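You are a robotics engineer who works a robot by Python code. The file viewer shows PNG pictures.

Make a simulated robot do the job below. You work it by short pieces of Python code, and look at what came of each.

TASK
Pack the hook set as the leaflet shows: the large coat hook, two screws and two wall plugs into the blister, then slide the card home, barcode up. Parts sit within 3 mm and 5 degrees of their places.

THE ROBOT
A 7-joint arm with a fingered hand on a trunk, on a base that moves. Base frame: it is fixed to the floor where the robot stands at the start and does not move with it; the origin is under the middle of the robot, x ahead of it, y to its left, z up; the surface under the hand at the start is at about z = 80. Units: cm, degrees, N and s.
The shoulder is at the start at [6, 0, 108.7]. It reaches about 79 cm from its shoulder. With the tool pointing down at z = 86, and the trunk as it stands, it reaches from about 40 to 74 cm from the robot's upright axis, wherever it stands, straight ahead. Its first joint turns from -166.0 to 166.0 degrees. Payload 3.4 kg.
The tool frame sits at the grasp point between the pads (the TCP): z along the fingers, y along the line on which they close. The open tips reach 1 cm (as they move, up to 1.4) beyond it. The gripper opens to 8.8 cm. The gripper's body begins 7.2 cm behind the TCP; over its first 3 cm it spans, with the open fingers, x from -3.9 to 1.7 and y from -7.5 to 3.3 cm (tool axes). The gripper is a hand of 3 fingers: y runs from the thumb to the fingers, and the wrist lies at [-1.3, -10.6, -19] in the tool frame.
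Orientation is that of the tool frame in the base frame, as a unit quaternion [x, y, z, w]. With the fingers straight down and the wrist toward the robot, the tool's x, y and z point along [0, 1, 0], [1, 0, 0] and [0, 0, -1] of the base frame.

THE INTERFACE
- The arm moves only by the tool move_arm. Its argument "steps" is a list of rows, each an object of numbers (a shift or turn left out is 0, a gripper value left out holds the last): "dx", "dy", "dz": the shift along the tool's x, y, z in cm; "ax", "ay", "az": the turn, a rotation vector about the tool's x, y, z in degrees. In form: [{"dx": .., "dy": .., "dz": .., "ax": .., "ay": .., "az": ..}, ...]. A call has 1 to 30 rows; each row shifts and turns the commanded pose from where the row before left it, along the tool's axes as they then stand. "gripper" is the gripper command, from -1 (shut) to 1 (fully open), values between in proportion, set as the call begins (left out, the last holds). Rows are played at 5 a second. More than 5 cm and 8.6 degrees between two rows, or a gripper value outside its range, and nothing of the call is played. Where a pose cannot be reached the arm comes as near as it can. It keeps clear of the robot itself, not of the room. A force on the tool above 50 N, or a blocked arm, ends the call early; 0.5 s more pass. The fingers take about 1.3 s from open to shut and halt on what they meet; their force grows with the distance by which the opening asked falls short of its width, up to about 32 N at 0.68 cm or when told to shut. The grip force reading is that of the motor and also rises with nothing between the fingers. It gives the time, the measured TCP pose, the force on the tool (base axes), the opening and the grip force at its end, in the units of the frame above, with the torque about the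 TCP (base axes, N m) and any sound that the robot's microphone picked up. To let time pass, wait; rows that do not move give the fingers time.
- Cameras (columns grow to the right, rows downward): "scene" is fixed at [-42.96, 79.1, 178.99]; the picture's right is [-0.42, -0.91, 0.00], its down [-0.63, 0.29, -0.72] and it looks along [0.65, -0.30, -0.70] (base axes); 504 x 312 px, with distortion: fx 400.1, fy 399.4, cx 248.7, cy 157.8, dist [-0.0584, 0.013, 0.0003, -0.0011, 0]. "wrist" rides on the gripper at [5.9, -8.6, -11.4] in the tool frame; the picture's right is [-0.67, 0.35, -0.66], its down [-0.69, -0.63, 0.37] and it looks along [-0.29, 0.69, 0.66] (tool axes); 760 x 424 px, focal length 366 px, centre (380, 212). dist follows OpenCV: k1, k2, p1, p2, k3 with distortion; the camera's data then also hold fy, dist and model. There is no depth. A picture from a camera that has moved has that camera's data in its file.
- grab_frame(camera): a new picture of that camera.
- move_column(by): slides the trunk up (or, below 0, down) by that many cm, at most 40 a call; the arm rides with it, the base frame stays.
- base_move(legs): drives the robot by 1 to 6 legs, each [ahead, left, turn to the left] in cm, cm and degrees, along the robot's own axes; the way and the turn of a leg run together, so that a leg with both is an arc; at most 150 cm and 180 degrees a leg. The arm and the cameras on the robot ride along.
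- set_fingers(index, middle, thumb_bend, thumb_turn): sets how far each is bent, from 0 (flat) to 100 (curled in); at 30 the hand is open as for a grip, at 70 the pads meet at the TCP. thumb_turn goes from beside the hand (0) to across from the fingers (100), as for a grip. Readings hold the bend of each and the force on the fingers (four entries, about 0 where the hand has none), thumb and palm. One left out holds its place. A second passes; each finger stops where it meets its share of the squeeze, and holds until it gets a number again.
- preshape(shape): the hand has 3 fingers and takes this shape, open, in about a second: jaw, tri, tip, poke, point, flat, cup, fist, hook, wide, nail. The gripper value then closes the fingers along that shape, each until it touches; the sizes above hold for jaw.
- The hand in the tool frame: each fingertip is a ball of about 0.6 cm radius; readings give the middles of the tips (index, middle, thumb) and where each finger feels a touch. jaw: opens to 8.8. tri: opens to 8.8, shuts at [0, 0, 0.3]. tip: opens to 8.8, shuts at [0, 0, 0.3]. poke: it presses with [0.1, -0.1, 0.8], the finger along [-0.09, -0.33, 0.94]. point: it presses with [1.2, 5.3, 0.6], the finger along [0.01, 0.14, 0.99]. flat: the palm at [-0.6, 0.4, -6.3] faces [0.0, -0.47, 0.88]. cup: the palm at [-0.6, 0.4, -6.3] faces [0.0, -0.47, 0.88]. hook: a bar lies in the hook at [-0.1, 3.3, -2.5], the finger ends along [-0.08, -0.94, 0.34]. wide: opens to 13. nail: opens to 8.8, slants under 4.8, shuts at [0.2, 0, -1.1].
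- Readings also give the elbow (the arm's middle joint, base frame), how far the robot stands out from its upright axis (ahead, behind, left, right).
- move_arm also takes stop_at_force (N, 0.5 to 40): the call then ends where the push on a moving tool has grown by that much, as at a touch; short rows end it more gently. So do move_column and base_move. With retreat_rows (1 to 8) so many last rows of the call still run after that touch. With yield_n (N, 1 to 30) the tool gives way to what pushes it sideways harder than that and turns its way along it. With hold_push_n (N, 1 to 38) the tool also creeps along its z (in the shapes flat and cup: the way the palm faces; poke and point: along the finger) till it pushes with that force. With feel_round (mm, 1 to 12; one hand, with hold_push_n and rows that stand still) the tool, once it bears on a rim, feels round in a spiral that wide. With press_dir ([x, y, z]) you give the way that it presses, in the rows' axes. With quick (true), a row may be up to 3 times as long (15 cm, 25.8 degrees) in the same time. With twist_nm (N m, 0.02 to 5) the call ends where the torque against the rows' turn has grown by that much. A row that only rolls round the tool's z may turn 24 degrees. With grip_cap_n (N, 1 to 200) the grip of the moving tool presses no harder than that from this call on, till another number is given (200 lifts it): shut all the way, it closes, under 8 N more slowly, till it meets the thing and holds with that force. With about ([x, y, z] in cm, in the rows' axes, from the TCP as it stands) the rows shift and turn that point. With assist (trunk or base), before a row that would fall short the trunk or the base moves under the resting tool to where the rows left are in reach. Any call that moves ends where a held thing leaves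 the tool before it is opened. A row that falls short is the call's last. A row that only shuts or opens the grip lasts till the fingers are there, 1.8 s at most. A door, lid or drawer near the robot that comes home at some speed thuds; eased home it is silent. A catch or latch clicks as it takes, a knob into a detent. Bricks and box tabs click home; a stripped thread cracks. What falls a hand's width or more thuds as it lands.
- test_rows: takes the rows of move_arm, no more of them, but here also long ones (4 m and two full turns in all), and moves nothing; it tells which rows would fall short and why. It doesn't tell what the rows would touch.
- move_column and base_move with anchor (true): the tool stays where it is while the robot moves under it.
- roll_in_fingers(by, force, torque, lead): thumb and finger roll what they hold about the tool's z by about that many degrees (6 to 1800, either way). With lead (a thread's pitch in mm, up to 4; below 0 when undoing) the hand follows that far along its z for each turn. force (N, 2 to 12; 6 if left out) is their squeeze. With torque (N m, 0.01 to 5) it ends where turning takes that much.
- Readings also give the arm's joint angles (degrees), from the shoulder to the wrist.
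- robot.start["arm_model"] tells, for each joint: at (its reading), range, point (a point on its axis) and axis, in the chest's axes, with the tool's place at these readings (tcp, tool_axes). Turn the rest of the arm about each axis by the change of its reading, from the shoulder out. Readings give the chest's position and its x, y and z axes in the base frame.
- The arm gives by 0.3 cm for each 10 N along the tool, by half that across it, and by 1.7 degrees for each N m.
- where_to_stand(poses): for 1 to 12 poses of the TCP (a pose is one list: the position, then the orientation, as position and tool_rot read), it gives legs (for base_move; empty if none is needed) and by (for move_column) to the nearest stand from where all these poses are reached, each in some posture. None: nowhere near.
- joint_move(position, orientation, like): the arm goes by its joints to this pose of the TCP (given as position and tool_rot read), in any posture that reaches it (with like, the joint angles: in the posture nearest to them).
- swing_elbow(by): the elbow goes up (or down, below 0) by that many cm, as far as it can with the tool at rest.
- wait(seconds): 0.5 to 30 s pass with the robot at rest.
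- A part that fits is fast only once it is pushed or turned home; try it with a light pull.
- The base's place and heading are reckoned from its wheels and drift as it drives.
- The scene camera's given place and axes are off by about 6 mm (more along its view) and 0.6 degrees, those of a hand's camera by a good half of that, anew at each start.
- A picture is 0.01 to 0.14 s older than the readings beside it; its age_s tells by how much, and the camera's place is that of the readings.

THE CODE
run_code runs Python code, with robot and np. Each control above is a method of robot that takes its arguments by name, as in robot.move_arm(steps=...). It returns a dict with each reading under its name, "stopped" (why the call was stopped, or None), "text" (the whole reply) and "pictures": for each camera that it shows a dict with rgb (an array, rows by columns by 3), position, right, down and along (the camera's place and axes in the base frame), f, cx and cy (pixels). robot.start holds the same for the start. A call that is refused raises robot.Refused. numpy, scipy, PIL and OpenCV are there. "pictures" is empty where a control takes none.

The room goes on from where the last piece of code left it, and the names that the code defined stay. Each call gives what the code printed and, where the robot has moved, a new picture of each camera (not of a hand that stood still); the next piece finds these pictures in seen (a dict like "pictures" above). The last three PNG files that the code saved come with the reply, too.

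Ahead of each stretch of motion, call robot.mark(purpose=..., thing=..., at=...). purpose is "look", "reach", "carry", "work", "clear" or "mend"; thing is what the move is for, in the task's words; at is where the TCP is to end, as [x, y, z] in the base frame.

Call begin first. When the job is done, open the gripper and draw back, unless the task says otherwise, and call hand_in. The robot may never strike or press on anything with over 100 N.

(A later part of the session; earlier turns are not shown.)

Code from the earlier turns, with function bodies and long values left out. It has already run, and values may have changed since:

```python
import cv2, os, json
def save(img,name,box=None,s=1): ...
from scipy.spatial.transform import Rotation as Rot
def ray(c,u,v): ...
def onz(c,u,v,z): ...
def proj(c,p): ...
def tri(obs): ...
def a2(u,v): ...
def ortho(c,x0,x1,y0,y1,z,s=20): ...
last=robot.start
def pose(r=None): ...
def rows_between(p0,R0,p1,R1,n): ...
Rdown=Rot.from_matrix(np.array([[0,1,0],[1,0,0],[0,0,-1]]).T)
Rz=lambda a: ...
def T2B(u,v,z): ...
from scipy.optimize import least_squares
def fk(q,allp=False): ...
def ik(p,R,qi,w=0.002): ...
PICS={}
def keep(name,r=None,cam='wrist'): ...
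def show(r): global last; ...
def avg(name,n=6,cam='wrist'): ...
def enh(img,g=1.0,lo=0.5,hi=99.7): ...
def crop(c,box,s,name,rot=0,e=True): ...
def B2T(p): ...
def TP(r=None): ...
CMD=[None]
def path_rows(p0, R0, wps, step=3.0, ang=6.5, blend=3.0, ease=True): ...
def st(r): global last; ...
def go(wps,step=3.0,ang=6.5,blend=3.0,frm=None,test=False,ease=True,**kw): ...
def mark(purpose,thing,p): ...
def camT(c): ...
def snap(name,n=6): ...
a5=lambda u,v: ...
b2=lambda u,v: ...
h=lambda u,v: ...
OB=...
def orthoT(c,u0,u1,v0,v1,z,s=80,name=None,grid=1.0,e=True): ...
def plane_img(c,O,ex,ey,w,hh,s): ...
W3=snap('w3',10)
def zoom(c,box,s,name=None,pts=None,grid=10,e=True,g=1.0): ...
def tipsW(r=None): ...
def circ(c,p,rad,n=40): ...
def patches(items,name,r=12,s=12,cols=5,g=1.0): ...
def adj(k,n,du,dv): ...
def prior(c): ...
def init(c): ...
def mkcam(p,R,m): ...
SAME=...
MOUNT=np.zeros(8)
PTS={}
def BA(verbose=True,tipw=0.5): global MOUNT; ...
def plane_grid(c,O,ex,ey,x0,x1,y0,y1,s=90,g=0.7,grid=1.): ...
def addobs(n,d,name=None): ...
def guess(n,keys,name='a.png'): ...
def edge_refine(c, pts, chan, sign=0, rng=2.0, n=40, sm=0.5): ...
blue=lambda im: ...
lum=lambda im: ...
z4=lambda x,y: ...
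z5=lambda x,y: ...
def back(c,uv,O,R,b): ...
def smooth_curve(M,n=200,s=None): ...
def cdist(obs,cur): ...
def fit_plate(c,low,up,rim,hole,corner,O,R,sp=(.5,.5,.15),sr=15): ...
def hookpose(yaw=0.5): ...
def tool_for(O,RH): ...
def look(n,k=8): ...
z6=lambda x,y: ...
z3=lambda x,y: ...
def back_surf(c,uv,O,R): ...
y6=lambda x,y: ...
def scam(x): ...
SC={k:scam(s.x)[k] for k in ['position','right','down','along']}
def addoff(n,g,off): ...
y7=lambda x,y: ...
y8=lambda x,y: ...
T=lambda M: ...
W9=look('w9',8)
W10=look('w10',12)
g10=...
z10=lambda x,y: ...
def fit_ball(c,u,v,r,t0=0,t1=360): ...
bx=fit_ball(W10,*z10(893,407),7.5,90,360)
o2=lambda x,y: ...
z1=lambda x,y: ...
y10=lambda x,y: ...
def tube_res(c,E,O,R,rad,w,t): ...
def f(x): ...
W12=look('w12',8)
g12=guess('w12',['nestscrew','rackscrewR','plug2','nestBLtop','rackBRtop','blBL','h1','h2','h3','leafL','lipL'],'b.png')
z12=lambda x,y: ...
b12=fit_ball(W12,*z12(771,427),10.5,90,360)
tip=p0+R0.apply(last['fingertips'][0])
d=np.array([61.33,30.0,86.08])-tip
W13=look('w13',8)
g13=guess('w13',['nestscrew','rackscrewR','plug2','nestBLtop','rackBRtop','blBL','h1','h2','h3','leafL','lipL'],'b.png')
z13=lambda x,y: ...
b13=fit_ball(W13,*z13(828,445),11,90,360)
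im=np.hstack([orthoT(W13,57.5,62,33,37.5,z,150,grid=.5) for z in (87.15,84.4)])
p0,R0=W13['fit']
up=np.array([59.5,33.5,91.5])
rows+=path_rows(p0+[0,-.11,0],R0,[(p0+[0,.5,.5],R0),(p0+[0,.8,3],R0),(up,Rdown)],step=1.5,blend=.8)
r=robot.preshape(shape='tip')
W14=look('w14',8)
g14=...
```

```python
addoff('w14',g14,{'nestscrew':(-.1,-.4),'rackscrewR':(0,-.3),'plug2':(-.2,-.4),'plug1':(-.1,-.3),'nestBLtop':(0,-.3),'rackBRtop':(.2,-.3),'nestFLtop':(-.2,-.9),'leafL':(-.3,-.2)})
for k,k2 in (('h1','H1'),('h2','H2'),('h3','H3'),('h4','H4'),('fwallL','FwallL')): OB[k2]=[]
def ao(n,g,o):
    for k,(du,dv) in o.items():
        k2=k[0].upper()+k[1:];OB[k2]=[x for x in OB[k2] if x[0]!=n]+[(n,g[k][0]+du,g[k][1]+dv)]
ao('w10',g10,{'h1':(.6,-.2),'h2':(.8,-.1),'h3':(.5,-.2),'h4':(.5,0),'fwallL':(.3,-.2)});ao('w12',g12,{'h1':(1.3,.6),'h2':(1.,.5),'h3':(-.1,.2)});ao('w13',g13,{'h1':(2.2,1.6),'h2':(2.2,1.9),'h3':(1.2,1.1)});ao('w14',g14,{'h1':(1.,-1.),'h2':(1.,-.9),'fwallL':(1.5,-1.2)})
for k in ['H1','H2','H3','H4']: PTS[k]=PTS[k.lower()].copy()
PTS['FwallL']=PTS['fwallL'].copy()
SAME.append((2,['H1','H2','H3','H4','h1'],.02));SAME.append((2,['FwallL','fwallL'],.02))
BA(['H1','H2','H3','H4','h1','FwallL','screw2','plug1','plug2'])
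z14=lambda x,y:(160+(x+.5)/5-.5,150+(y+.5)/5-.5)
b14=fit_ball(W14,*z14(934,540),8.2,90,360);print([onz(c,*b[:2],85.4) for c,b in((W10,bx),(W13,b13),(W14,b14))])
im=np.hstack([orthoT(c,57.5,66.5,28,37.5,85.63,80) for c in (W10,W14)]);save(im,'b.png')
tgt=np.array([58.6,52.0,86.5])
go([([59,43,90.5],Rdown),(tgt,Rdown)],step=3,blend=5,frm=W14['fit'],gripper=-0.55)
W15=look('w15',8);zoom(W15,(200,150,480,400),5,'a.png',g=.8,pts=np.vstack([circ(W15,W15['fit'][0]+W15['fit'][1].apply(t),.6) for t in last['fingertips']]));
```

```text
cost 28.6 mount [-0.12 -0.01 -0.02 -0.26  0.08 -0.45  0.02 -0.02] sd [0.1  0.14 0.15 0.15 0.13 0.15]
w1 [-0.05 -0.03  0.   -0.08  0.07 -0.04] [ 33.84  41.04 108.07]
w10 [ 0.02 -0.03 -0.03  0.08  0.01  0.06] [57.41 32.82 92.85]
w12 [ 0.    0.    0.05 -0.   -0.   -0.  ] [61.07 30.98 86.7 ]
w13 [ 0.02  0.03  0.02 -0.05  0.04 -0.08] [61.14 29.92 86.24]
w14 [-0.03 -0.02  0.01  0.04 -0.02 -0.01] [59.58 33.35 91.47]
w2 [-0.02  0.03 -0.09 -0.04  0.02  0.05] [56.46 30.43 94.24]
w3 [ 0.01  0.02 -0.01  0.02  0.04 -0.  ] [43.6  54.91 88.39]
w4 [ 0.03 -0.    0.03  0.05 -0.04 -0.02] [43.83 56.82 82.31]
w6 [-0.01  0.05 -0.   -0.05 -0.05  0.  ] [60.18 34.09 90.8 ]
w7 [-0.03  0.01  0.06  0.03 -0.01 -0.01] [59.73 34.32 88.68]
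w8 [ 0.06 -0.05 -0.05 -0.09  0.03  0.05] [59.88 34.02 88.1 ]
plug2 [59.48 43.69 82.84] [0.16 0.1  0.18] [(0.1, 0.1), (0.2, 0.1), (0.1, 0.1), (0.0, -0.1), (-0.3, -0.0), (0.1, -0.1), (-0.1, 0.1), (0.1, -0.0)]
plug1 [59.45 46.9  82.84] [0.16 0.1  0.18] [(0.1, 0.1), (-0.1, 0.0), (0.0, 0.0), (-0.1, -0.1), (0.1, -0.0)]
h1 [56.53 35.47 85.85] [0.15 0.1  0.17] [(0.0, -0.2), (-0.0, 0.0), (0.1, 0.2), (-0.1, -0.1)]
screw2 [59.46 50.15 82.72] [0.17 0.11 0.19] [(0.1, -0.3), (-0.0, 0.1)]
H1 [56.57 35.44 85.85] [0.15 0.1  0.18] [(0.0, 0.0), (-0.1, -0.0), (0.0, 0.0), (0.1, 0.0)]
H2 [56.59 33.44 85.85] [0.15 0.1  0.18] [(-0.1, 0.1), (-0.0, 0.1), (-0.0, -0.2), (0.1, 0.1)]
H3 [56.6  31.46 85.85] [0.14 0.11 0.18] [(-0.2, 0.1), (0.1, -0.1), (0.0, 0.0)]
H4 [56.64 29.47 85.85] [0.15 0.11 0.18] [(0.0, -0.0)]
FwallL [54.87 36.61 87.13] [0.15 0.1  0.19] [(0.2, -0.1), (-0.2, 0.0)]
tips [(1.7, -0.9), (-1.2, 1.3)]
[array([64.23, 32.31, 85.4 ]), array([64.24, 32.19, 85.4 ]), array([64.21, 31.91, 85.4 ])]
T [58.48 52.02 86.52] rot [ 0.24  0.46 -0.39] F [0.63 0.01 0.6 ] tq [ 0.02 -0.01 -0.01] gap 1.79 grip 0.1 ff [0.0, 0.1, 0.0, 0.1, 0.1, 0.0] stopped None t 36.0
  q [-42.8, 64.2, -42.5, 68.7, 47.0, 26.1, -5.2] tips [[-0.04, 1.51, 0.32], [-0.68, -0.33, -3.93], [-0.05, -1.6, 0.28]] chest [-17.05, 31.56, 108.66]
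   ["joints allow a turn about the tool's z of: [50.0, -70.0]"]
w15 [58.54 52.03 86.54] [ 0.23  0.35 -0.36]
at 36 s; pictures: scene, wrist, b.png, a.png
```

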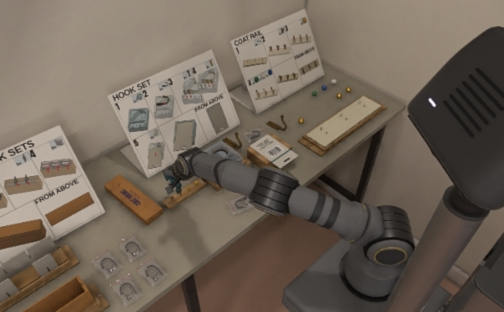

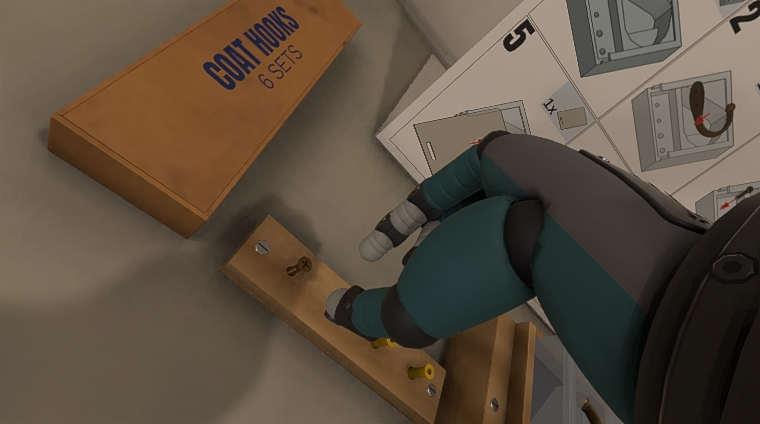

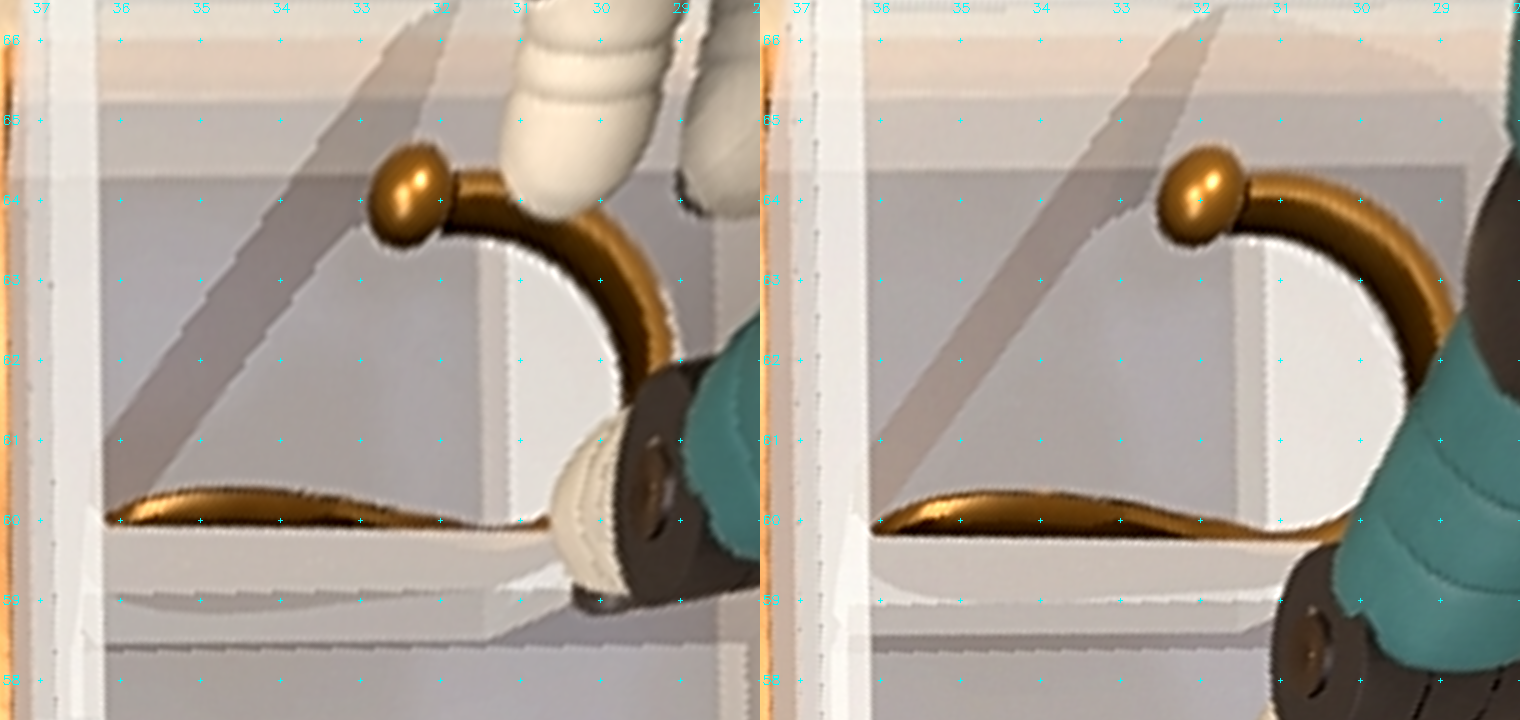

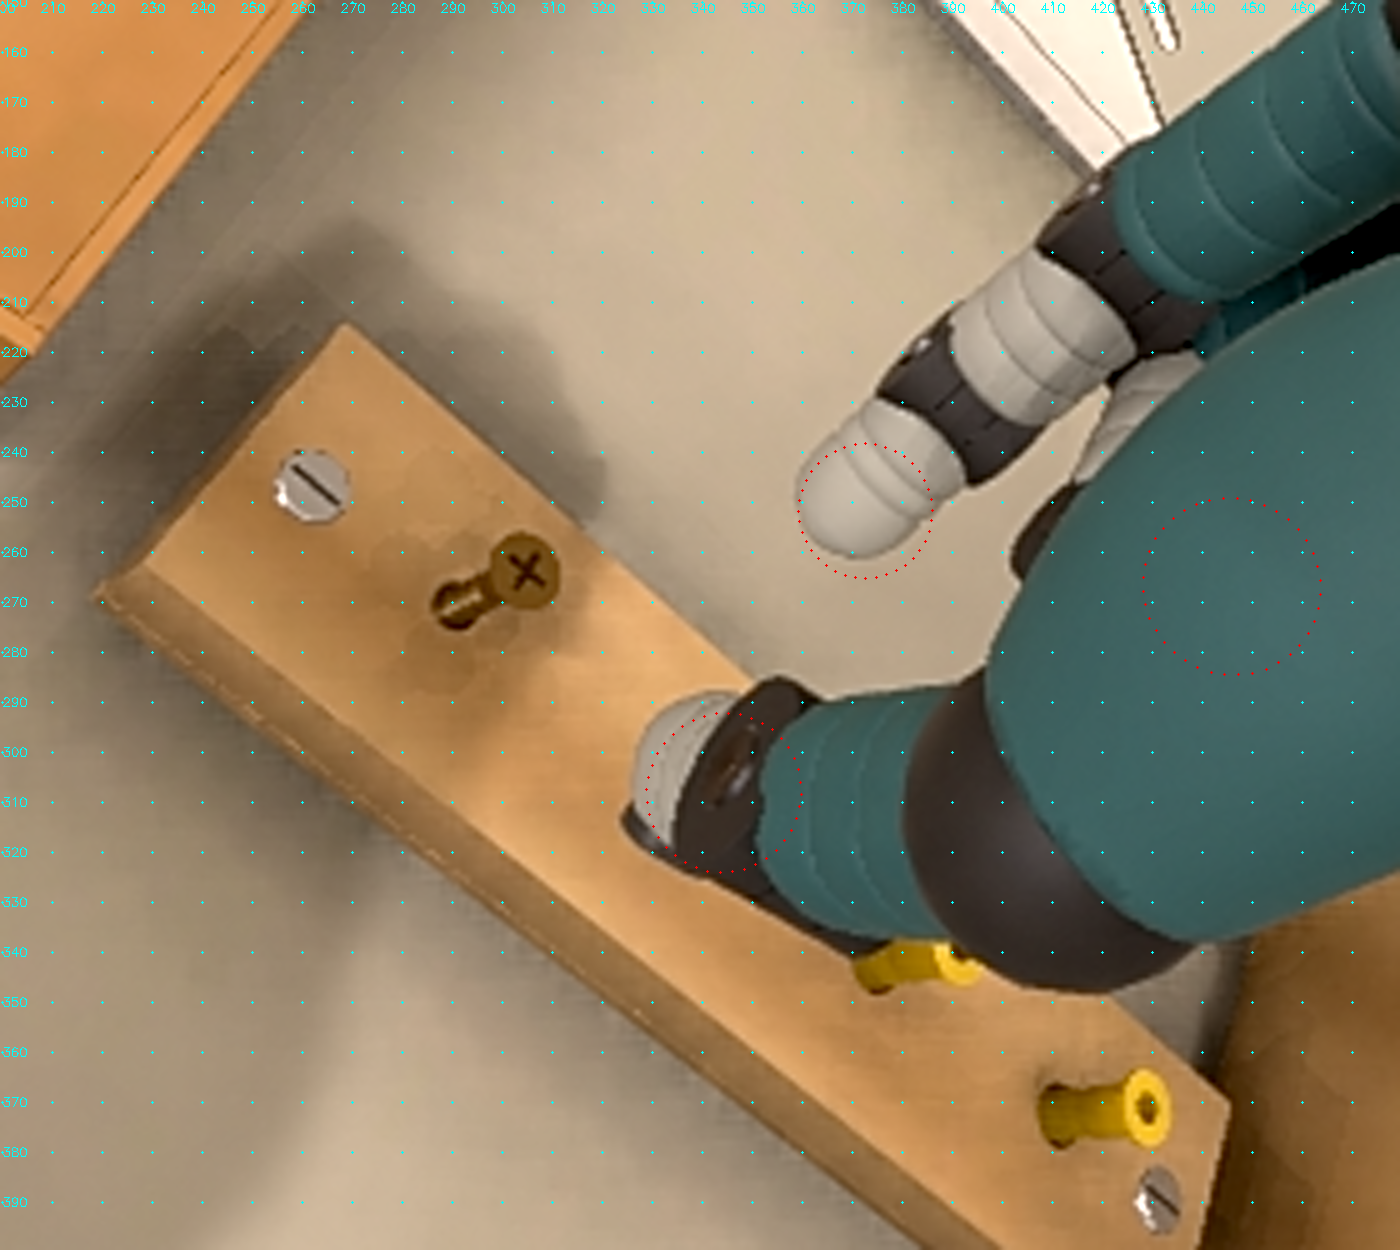

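```python
OB['screw1']=[('w1',*b2(232,141))];PTS['screw1']=np.array([59.4,53.35,82.72])
g15=guess('w15',['screw1','rackscrewL','rackscrewR','nestscrew','plug2','rackBRtop','boxA','boxB','boxC','leafH','leafG'],'a.png')
patches([('s1','w1',*OB['screw1'][0][1:]),('s2','w1',*OB['screw2'][0][1:]),('s2','w10',*OB['screw2'][1][1:])],'b.png',r=20,s=12,cols=3,g=.6)
zoom(W15,(278,248,320,282),25,'c.png',g=.6,grid=5);
```

```text
at 36 s; pictures: a.png, b.png, c.png
```

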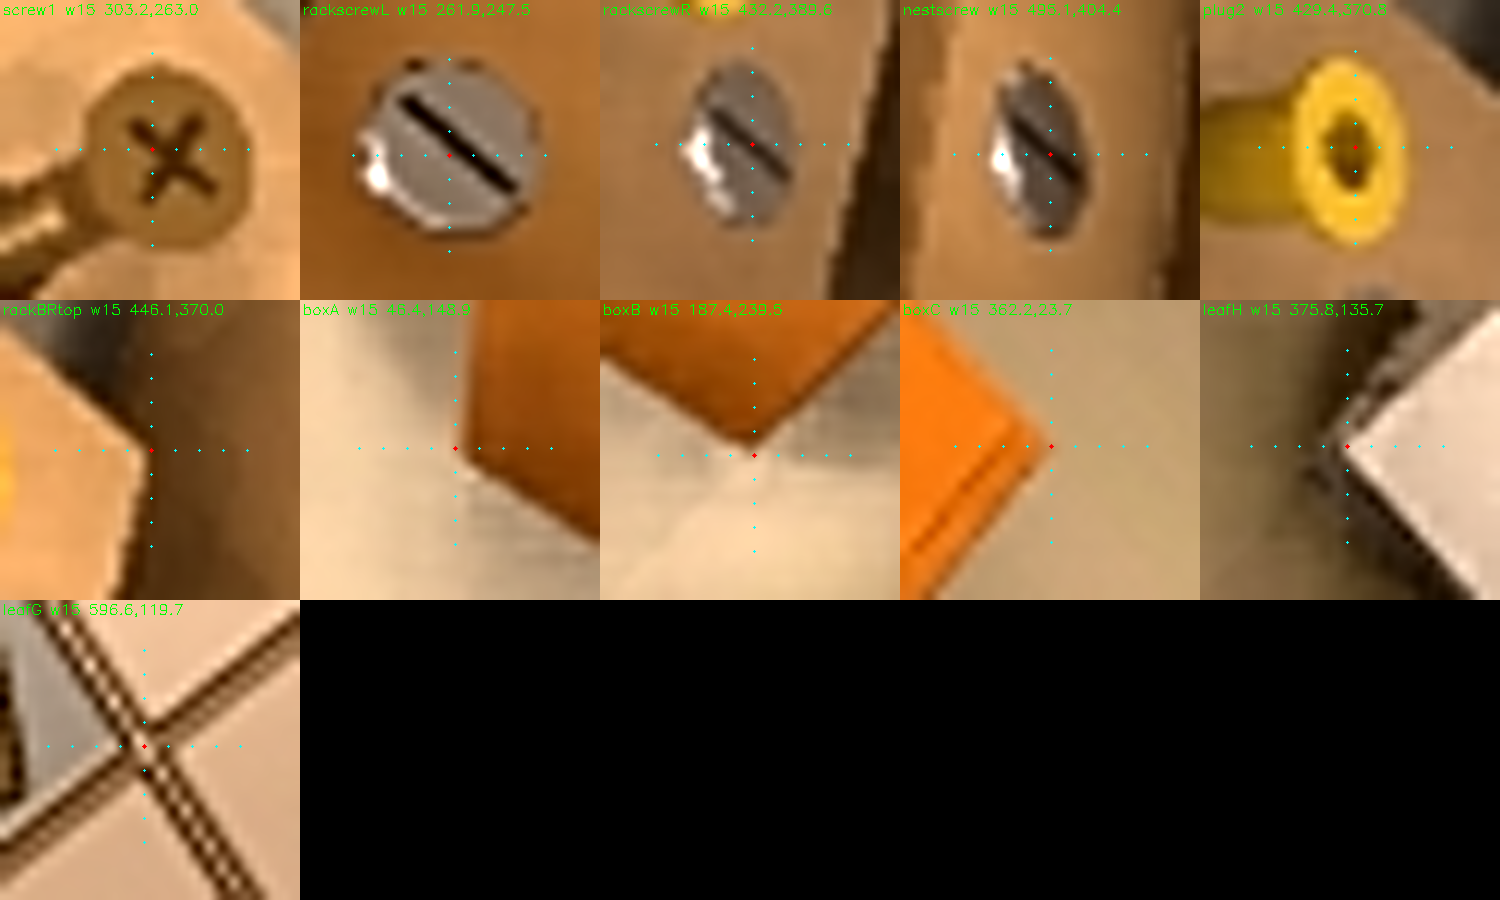

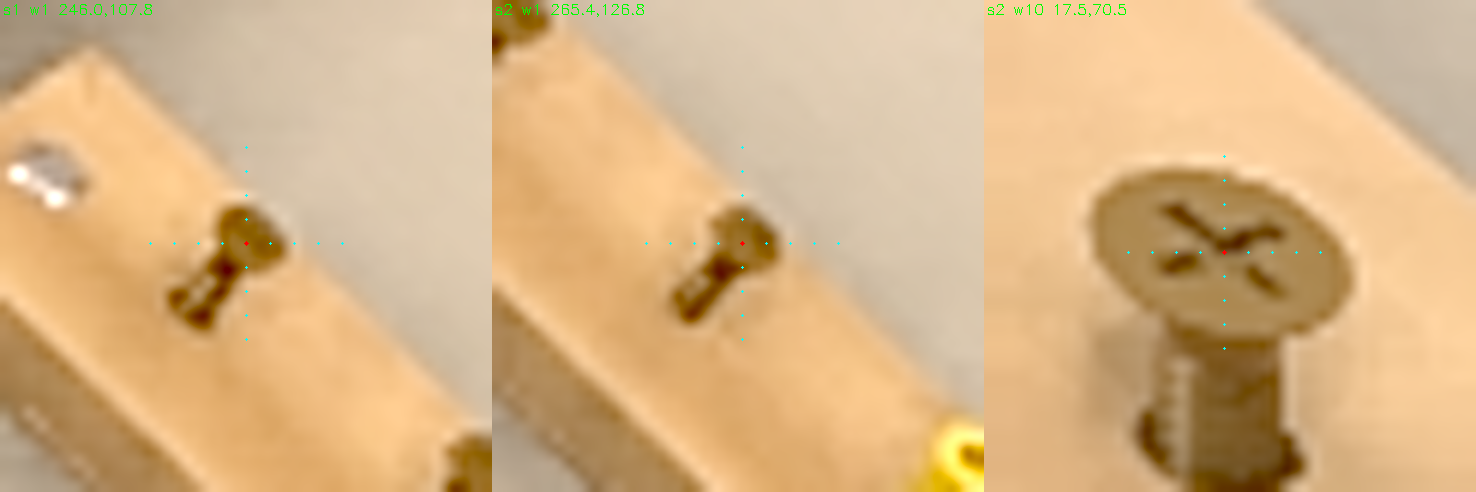

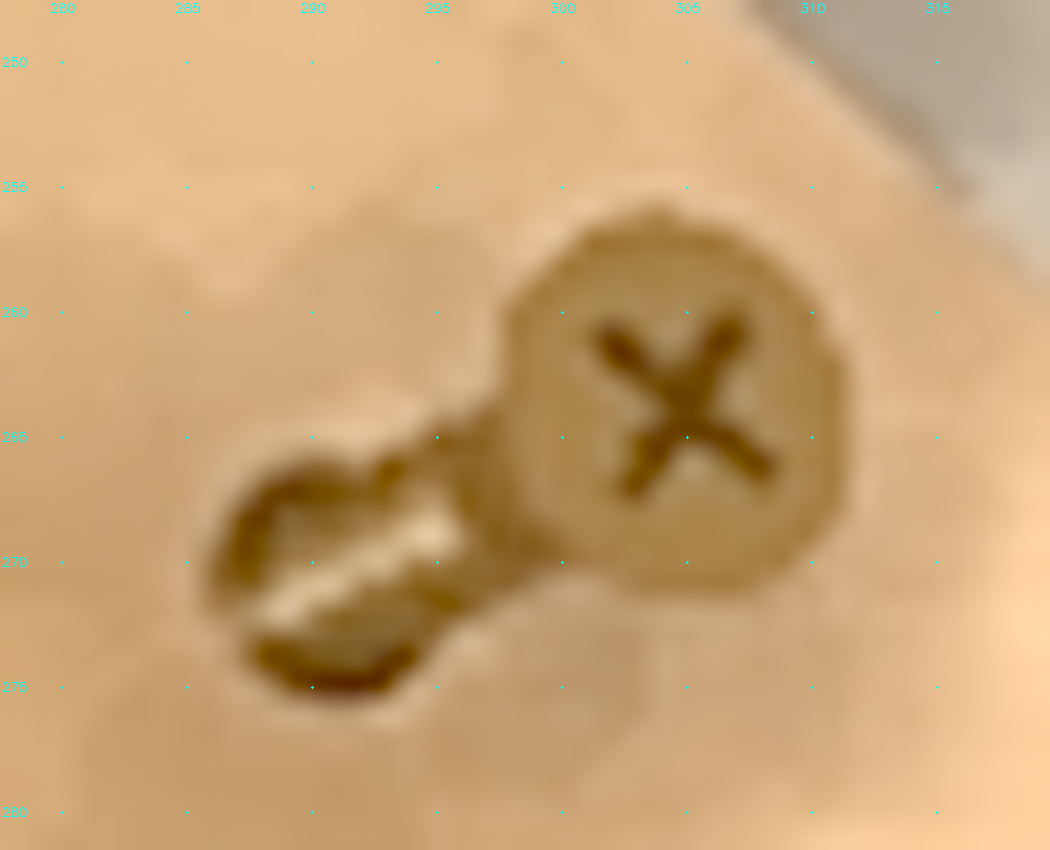

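```python
addoff('w15',g15,{'screw1':(1.5,.7),'rackscrewL':(.1,-.3),'rackscrewR':(-.9,.2),'nestscrew':(-.8,-.2),'plug2':(-.5,.4),'rackBRtop':(-.3,.3),'boxA':(.5,.9),'boxB':(-.1,-.4),'boxC':(-.1,.2),'leafH':(-.8,.2),'leafG':(0,0)})
adj('screw1','w1',.4,-.3);adj('screw2','w1',.3,-.2);adj('screw2','w10',-.1,.1)
SAME.append((2,['screw1','screw2'],.03))
def tipfit(c,u,v,t0=60,t1=210,r=12.3):
    t=np.radians(np.linspace(t0,t1,10));e=edge_refine(c,np.c_[u+r*np.cos(t),v+r*np.sin(t)],lum,n=30,rng=1.5)
    s=least_squares(lambda x:np.r_[np.hypot(e[:,0]-x[0],e[:,1]-x[1])-x[2],(x[2]-r)*2],[u,v,r],loss='soft_l1',f_scale=.2);return s.x
TIPOBS=[]
for c,i,u,v,t0,t1 in [(W3,0,366.8,236,60,210),(W3,1,388,256,30,150),(W10,0,363.9,242.9,60,210),(W10,1,385.2,264,30,150),(W15,0,370.8,249,60,210),(W13,0,355.8,270.5,100,220),(W9,0,363.9,242.9,60,210)]:
    x=tipfit(c,u,v,t0,t1);print(c['tips'][i],x)
    if c is not W9: TIPOBS.append((c['tips'][i],x[0],x[1]))
BA(['screw1','screw2','H1','H2','plug1','plug2','rackscrewL'],tipw=.6)
print('hole',onz(W15,290.9,270.7,81.45))
```

```text
[0.56 1.97 0.26] [366.53 236.15  12.41]
[-0.83  1.86  0.32] [388.38 256.02  12.64]
[0.43 1.5  0.28] [363.47 242.84  12.28]
[-1.    1.38  0.25] [385.49 264.01  12.54]
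[-0.04  1.51  0.32] [371.01 248.83  12.65]
[0.17 0.12 0.32] [356.65 269.84  13.43]
[0.43 1.5  0.28] [364.73 242.16  12.9 ]
cost 33.7 mount [-0.2  -0.03 -0.03 -0.29  0.06 -0.47  0.03 -0.02] sd [0.08 0.12 0.14 0.14 0.12 0.13]
w1 [-0.04 -0.03 -0.01 -0.07  0.04 -0.05] [ 33.85  41.04 108.06]
w10 [ 0.01 -0.03 -0.03  0.09  0.03  0.06] [57.41 32.82 92.85]
w12 [-0.    0.    0.05 -0.01  0.01  0.01] [61.06 30.98 86.7 ]
w13 [ 0.01  0.03  0.01 -0.05  0.04 -0.06] [61.14 29.92 86.24]
w14 [-0.03 -0.02  0.01  0.03 -0.01 -0.01] [59.58 33.36 91.47]
w15 [ 0.01 -0.    0.03  0.04  0.03 -0.01] [58.55 52.03 86.58]
w2 [-0.02  0.03 -0.09 -0.04  0.03  0.05] [56.46 30.43 94.24]
w3 [-0.    0.03 -0.01  0.01  0.02 -0.01] [43.59 54.91 88.39]
w4 [ 0.02  0.01  0.02  0.05 -0.06 -0.02] [43.83 56.83 82.29]
w6 [-0.    0.05  0.   -0.06 -0.05 -0.  ] [60.19 34.08 90.8 ]
w7 [-0.03  0.01  0.07  0.02 -0.01 -0.01] [59.73 34.32 88.69]
w8 [ 0.07 -0.05 -0.05 -0.11  0.03  0.04] [59.89 34.01 88.1 ]
plug2 [59.44 43.61 82.84] [0.14 0.08 0.16] [(0.1, 0.1), (0.1, 0.1), (0.1, 0.1), (0.0, -0.2), (-0.2, -0.0), (0.1, -0.1), (-0.2, 0.1), (0.1, 0.0), (0.0, -0.1)]
plug1 [59.4  46.82 82.84] [0.14 0.08 0.16] [(0.0, 0.1), (-0.1, 0.0), (0.0, 0.0), (-0.0, -0.0), (0.1, -0.1)]
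rackscrewL [59.3  55.1  81.44] [0.15 0.08 0.16] [(0.3, 0.0), (-0.0, -0.1), (-0.1, 0.1)]
screw2 [59.38 50.03 82.8 ] [0.14 0.09 0.17] [(0.0, -0.0), (-0.0, 0.0)]
H1 [56.53 35.35 85.84] [0.13 0.08 0.16] [(0.0, 0.0), (-0.1, -0.0), (0.0, -0.0), (0.1, 0.1)]
H2 [56.56 33.35 85.84] [0.13 0.09 0.16] [(-0.1, 0.1), (-0.0, 0.1), (-0.0, -0.2), (0.1, 0.1)]
screw1 [59.37 53.2  82.81] [0.15 0.08 0.17] [(0.1, 0.0), (-0.0, -0.0)]
tips [(0.8, -2.5), (-2.5, -0.1), (1.5, 0.1), (0.2, 1.5), (0.6, 1.1), (-0.5, 0.1)]
hole [59.36 53.2  81.45]
at 36 s; pictures: none, as the robot has not moved
```

```python
FING=np.zeros((424,760),np.uint8)
cv2.fillPoly(FING,[np.array([(318,322),(322,280),(345,225),(410,170),(490,122),(600,135),(760,185),(760,424),(625,424),(535,305),(440,355),(370,352)])],1)
FING2=FING.copy();cv2.fillPoly(FING2,[np.array([(270,424),(272,370),(330,320),(420,360),(310,424)])],1)
LEAFN=np.array([-0.85,0,0.53])
LM={'nestscrew':.62,'rackscrewR':.62,'rackscrewL':.62,'plug1':.33,'plug2':.33,'screw1':.3,'screw2':.3,'H1':.36,'H2':.36,'H3':.45,'H4':.45,'rackBRtop':.5,'nestBLtop':.5,'leafL':.9,'leafG':.9,'leafH':.7,'boxC':.8,'boxB':.5,'FwallL':.35}
def auto(n,keys=None,rng=7,thr=.8,verbose=True):
    c=PICS[n];out={};img=np.asarray(c['rgb'],np.float32).mean(2);mask=FING2 if c['tips'][2][1]<-3 else FING
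    for k in (keys or LM):
        if k not in PTS or k not in LM: continue
        X=PTS[k];u,v=proj(c,X)[0];dep=(X-c['position'])@c['along']
        if dep<5: continue
        r=int(np.clip(LM[k]*366/dep,6,20))
        if not(r+2<u<758-r and r+2<v<422-r) or mask[int(v)-r:int(v)+r+1,int(u)-r:int(u)+r+1].any(): continue
        dn=(X-c['position'])/np.linalg.norm(X-c['position']);best=None
        for m,a,b in OB[k]:
            if m==n or not(r<a<760-r and r<b<424-r): continue
            e=X-PICS[m]['position'];L=np.linalg.norm(e);sc=np.degrees(np.arccos(min(1,e@dn/L)))+max(0,L-np.linalg.norm(X-c['position']))*1.0+(3 if (k,m) in AUTO else 0)
            if best is None or sc<best[0]: best=(sc,m,a,b)
        if best is None or best[0]>32: continue
        ref=PICS[best[1]];N=LEAFN if k.startswith('leaf') else np.array([0,0,1.])
        ui,vi=int(round(u)),int(round(v));U,V=np.meshgrid(np.arange(ui-r,ui+r+1),np.arange(vi-r,vi+r+1))
        D=np.outer((U.ravel()-c['cx'])/c['f'],c['right'])+np.outer((V.ravel()-c['cy'])/c['f'],c['down'])+c['along']
        Q=c['position']+D*(((X-c['position'])@N)/(D@N))[:,None]
        uv=(proj(ref,Q)+(np.array(best[2:])-proj(ref,X)[0])).reshape(*U.shape,2).astype(np.float32)
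        tpl=cv2.remap(np.asarray(ref['rgb'],np.float32).mean(2),uv[...,0],uv[...,1],cv2.INTER_CUBIC,borderMode=cv2.BORDER_REPLICATE)
        pad=np.pad(img,40,mode='edge');win=pad[vi-r-rng+40:vi+r+rng+41,ui-r-rng+40:ui+r+rng+41]
        M=cv2.matchTemplate(win,tpl,cv2.TM_CCOEFF_NORMED);j,i=np.unravel_index(M.argmax(),M.shape)
        if M.max()<thr or min(i,j)==0 or max(i,j)==2*rng: continue
        M2=cv2.resize(np.pad(M,2,mode='edge')[j:j+5,i:i+5],None,fx=21,fy=21,interpolation=cv2.INTER_LANCZOS4);jj,ii=np.unravel_index(M2.argmax(),M2.shape)
        out[k]=(u+i-rng+(ii-52)/21,v+j-rng+(jj-52)/21)
    return out
AUTO=set()
def locate(n,keys=None,add=True):
    c=PICS[n];ob=auto(n,keys);p,R=c['prior']
    def f(x):
        cam=mkcam(p+x[:3],Rot.from_rotvec(np.radians(x[3:]))*R,MOUNT)
        return np.r_[np.concatenate([(proj(cam,PTS[k])[0]-ob[k])/.35 for k in ob]) if ob else [],x[:3]/.08,x[3:]/.15]
    s=least_squares(f,np.zeros(6),loss='soft_l1');x=s.x
    c['fit']=(p+x[:3],Rot.from_rotvec(np.radians(x[3:]))*R);c.update(mkcam(*c['fit'],MOUNT))
    res={k:np.round(proj(c,PTS[k])[0]-ob[k],1).tolist() for k in ob}
    print(n,'fit',c['fit'][0],np.degrees((c['fit'][1]*Rdown.inv()).as_rotvec()),'corr',x,res)
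    if add:
        for k in ob:
            if np.hypot(*res[k])<1.0: addobs(n,{k:ob[k]});AUTO.add((k,n))
    return c['fit']
def tipcirc(c): return np.vstack([circ(c,c['fit'][0]+c['fit'][1].apply(t),.56) for t in c['tips'][[0,2]]])
G=PTS['screw1']+[.04,0,-.15]
mark('reach','first screw',G)
go([(G+[0,0,1.8],Rdown),(G,Rdown)],step=1.0,blend=1,frm=W15['fit'])
W16=look('w16',8);locate('w16')
p,R=W16['fit'];print('screw in tool',R.inv().apply(PTS['screw1']-p))
zoom(W16,(300,220,420,340),9,'a.png',g=.7,pts=np.vstack([tipcirc(W16),proj(W16,PTS['screw1'])]));
```

```text
T [59.51 53.33 82.63] rot [-0.05 -0.32  0.02] F [0.22 0.03 0.3 ] tq [ 0.02 -0.02  0.04] gap 1.82 grip 0.0 ff [0.0, 0.1, 0.1, 0.0, 0.0, 0.0] stopped None t 37.7
  q [-41.3, 71.8, -41.5, 61.8, 47.2, 24.1, -2.0] tips [[-0.04, 1.51, 0.32], [-0.68, -0.33, -3.93], [-0.05, -1.6, 0.28]] chest [-17.05, 31.56, 108.66]
   ["joints allow a turn about the tool's z of: [40.0, -60.0]"]
w16 [59.5  53.34 82.62] [ 0.01 -0.31  0.04]
w16 fit [59.47 53.31 82.62] [ 0.07 -0.18 -0.  ] corr [-0.03 -0.03 -0.    0.06  0.14 -0.04] {'plug2': [0.4, 0.2], 'rackBRtop': [-0.2, -0.5], 'leafG': [-0.2, 0.1], 'leafH': [0.6, 0.1], 'boxB': [-0.2, -0.0]}
screw in tool [-0.11 -0.1  -0.18]
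at 38 s; pictures: scene, wrist, a.png
```

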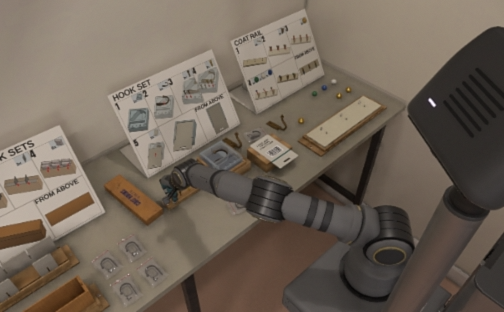

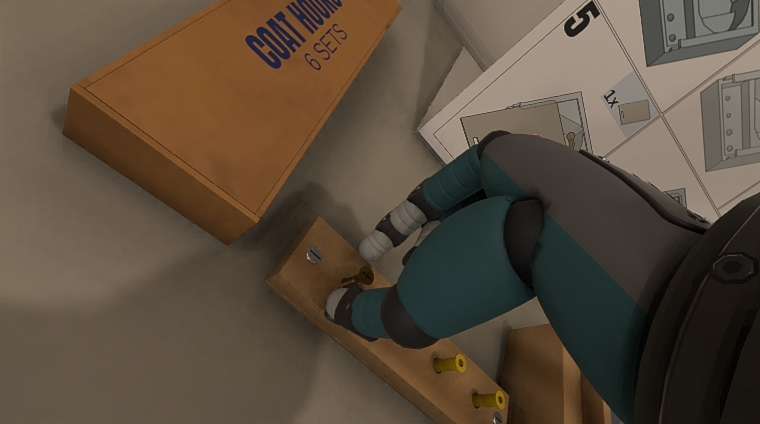

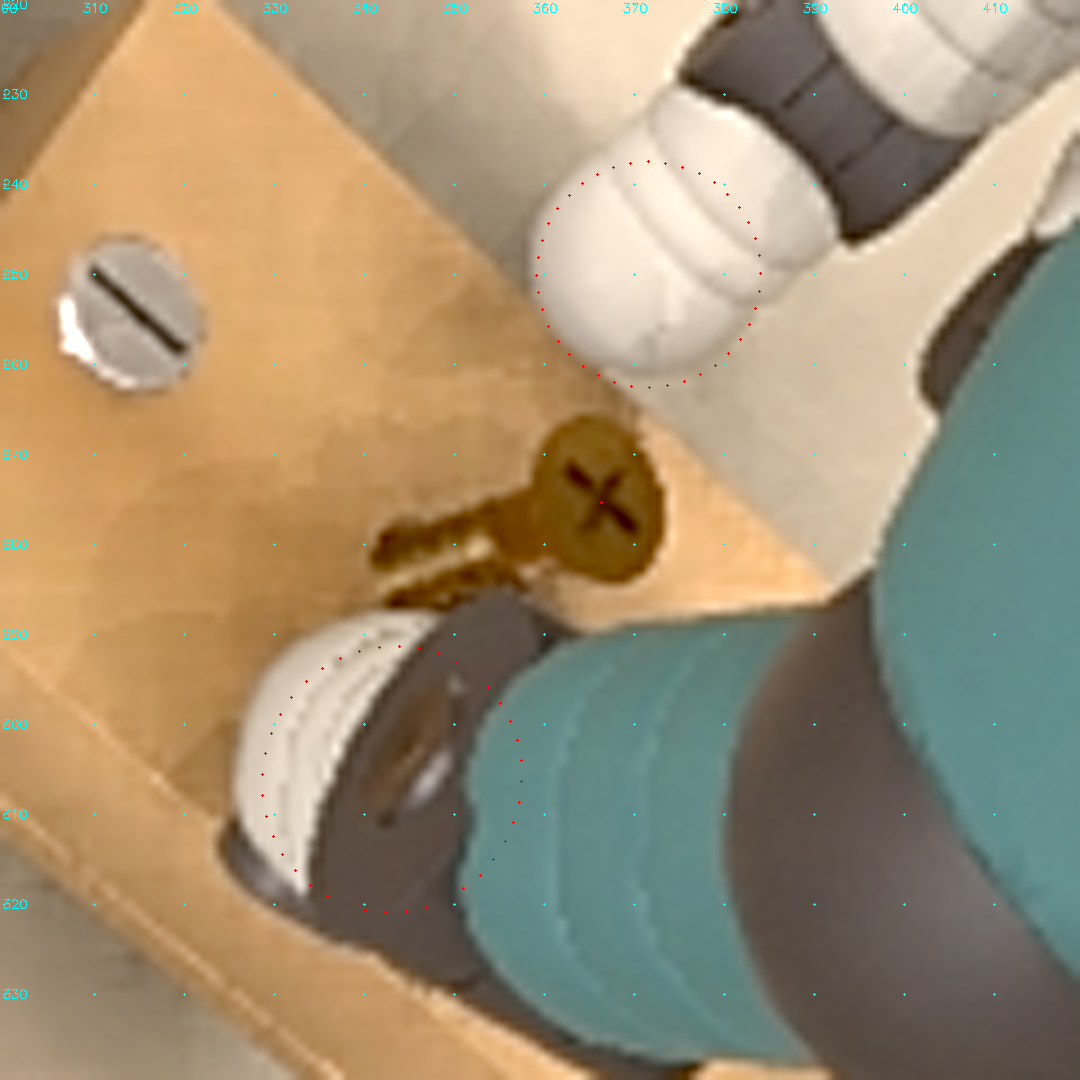

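```python
go([(p+[-.05,-.1,0],R)],frm=(p,R))
r=robot.move_arm(steps=[{}],gripper=-1,grip_cap_n=5);st(r)
W17=look('w17',8);locate('w17')
zoom(W17,(300,220,420,340),9,'a.png',g=.7,pts=np.vstack([tipcirc(W17),proj(W17,PTS['screw1'])]));
```

```text
T [59.53 53.28 82.66] rot [-0.05 -0.32  0.02] F [-0.88 -0.14 -0.2 ] tq [ 0.01  0.05 -0.02] gap 1.82 grip 0.1 ff [0.1, 0.1, 0.0, 0.0, 0.1, 0.0] stopped None t 38.1
  q [-41.3, 71.7, -41.4, 61.9, 47.2, 24.0, -2.1] tips [[-0.04, 1.51, 0.32], [-0.68, -0.33, -3.93], [-0.05, -1.6, 0.28]] chest [-17.05, 31.56, 108.66]
   ["joints allow a turn about the tool's z of: [40.0, -60.0]"]
T [59.37 53.37 82.6 ] rot [-0.05 -0.32  0.02] F [-0.44  2.87  0.4 ] tq [0.03 0.01 0.04] gap 0.0 grip 3.6 ff [2.6, 0.1, 0.0, 0.1, 2.6, 0.0] stopped None t 39.6
  q [-41.4, 71.5, -41.3, 62.2, 47.2, 23.9, -2.1] tips [[0.15, 0.34, 0.29], [-0.66, -0.31, -4.32], [0.14, -0.66, 0.26]] chest [-17.06, 31.59, 108.66]
   ['mean force: [-0.39, 0.63, 0.08]', 'touch: [[-0.1, 0.16, 0.22], -, [-0.26, -0.27, 0.2]]', "joints allow a turn about the tool's z of: [40.0, -60.0]"]
w17 [59.4  53.31 82.66] [-0.03 -0.34  0.07]
w17 fit [59.41 53.37 82.66] [ 0.05 -0.23  0.02] corr [ 0.    0.05  0.    0.08  0.11 -0.05] {'plug2': [0.5, 0.1], 'rackBRtop': [-0.1, -0.4], 'leafG': [-0.1, 0.2], 'leafH': [0.7, 0.1], 'boxB': [-0.4, -0.0]}
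at 40 s; pictures: scene, wrist, a.png
```

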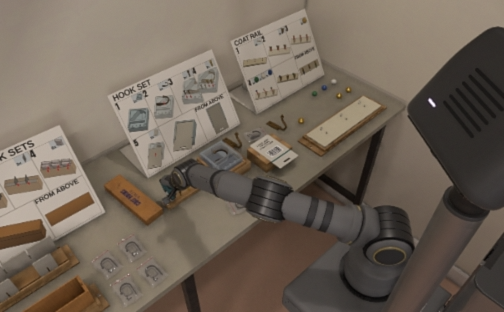

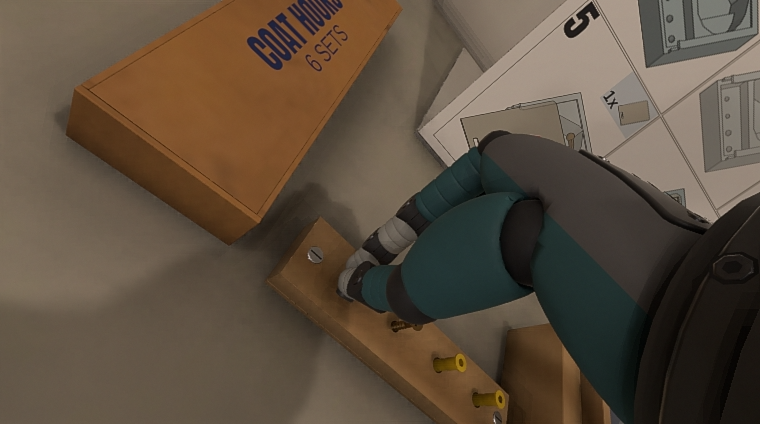

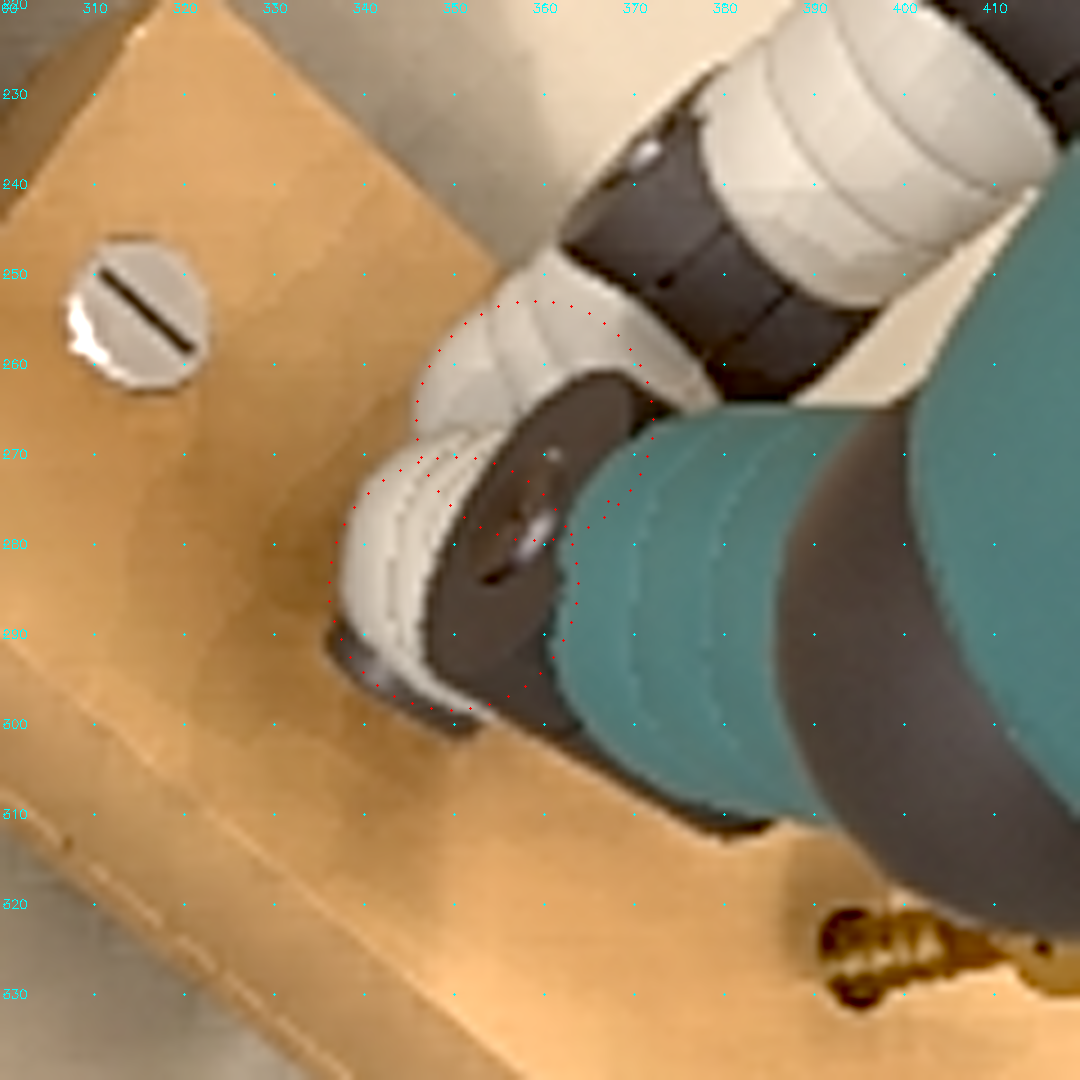

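```python
r=robot.wait(seconds=0.5);st(r)
W18=look('w18',8);locate('w18')
p,R=W18['fit'];print('screw in tool',R.inv().apply(PTS['screw1']-p))
S6=camT(avg('s6',12,'scene'));S6.update(SC)
zoom(S6,(150,170,195,215),20,'b.png',g=.7,pts=proj(S6,[PTS['screw1'],PTS['screw2']]),grid=0)
zoom(W18,(300,220,420,340),9,'a.png',g=.7,pts=np.vstack([tipcirc(W18),proj(W18,PTS['screw1'])]));
```

```text
T [59.38 53.38 82.6 ] rot [-0.05 -0.32  0.02] F [-0.01  3.57  0.2 ] tq [ 0.03  0.01 -0.01] gap 0.0 grip 4.7 ff [4.2, 0.1, 0.1, 0.0, 0.1, 0.0] stopped None t 40.1
  q [-41.4, 71.5, -41.3, 62.2, 47.2, 23.9, -2.1] tips [[0.2, 0.2, 0.34], [-0.77, -0.22, -4.58], [0.15, -0.45, 0.22]] chest [-17.06, 31.6, 108.66]
   ['mean force: [-1.31, 2.13, 0.11]', 'touch: [[-0.04, -0.04, 0.18], -, -]']
w18 [59.42 53.33 82.66] [-0.03 -0.35  0.07]
w18 fit [59.42 53.38 82.67] [ 0.05 -0.22  0.02] corr [ 0.    0.05  0.01  0.08  0.12 -0.05] {'plug2': [0.4, 0.1], 'rackBRtop': [-0.1, -0.3], 'leafG': [-0.1, 0.2], 'leafH': [0.6, 0.1], 'boxB': [-0.4, -0.0]}
screw in tool [-0.18 -0.05 -0.14]
at 40 s; pictures: scene, wrist, b.png, a.png
```

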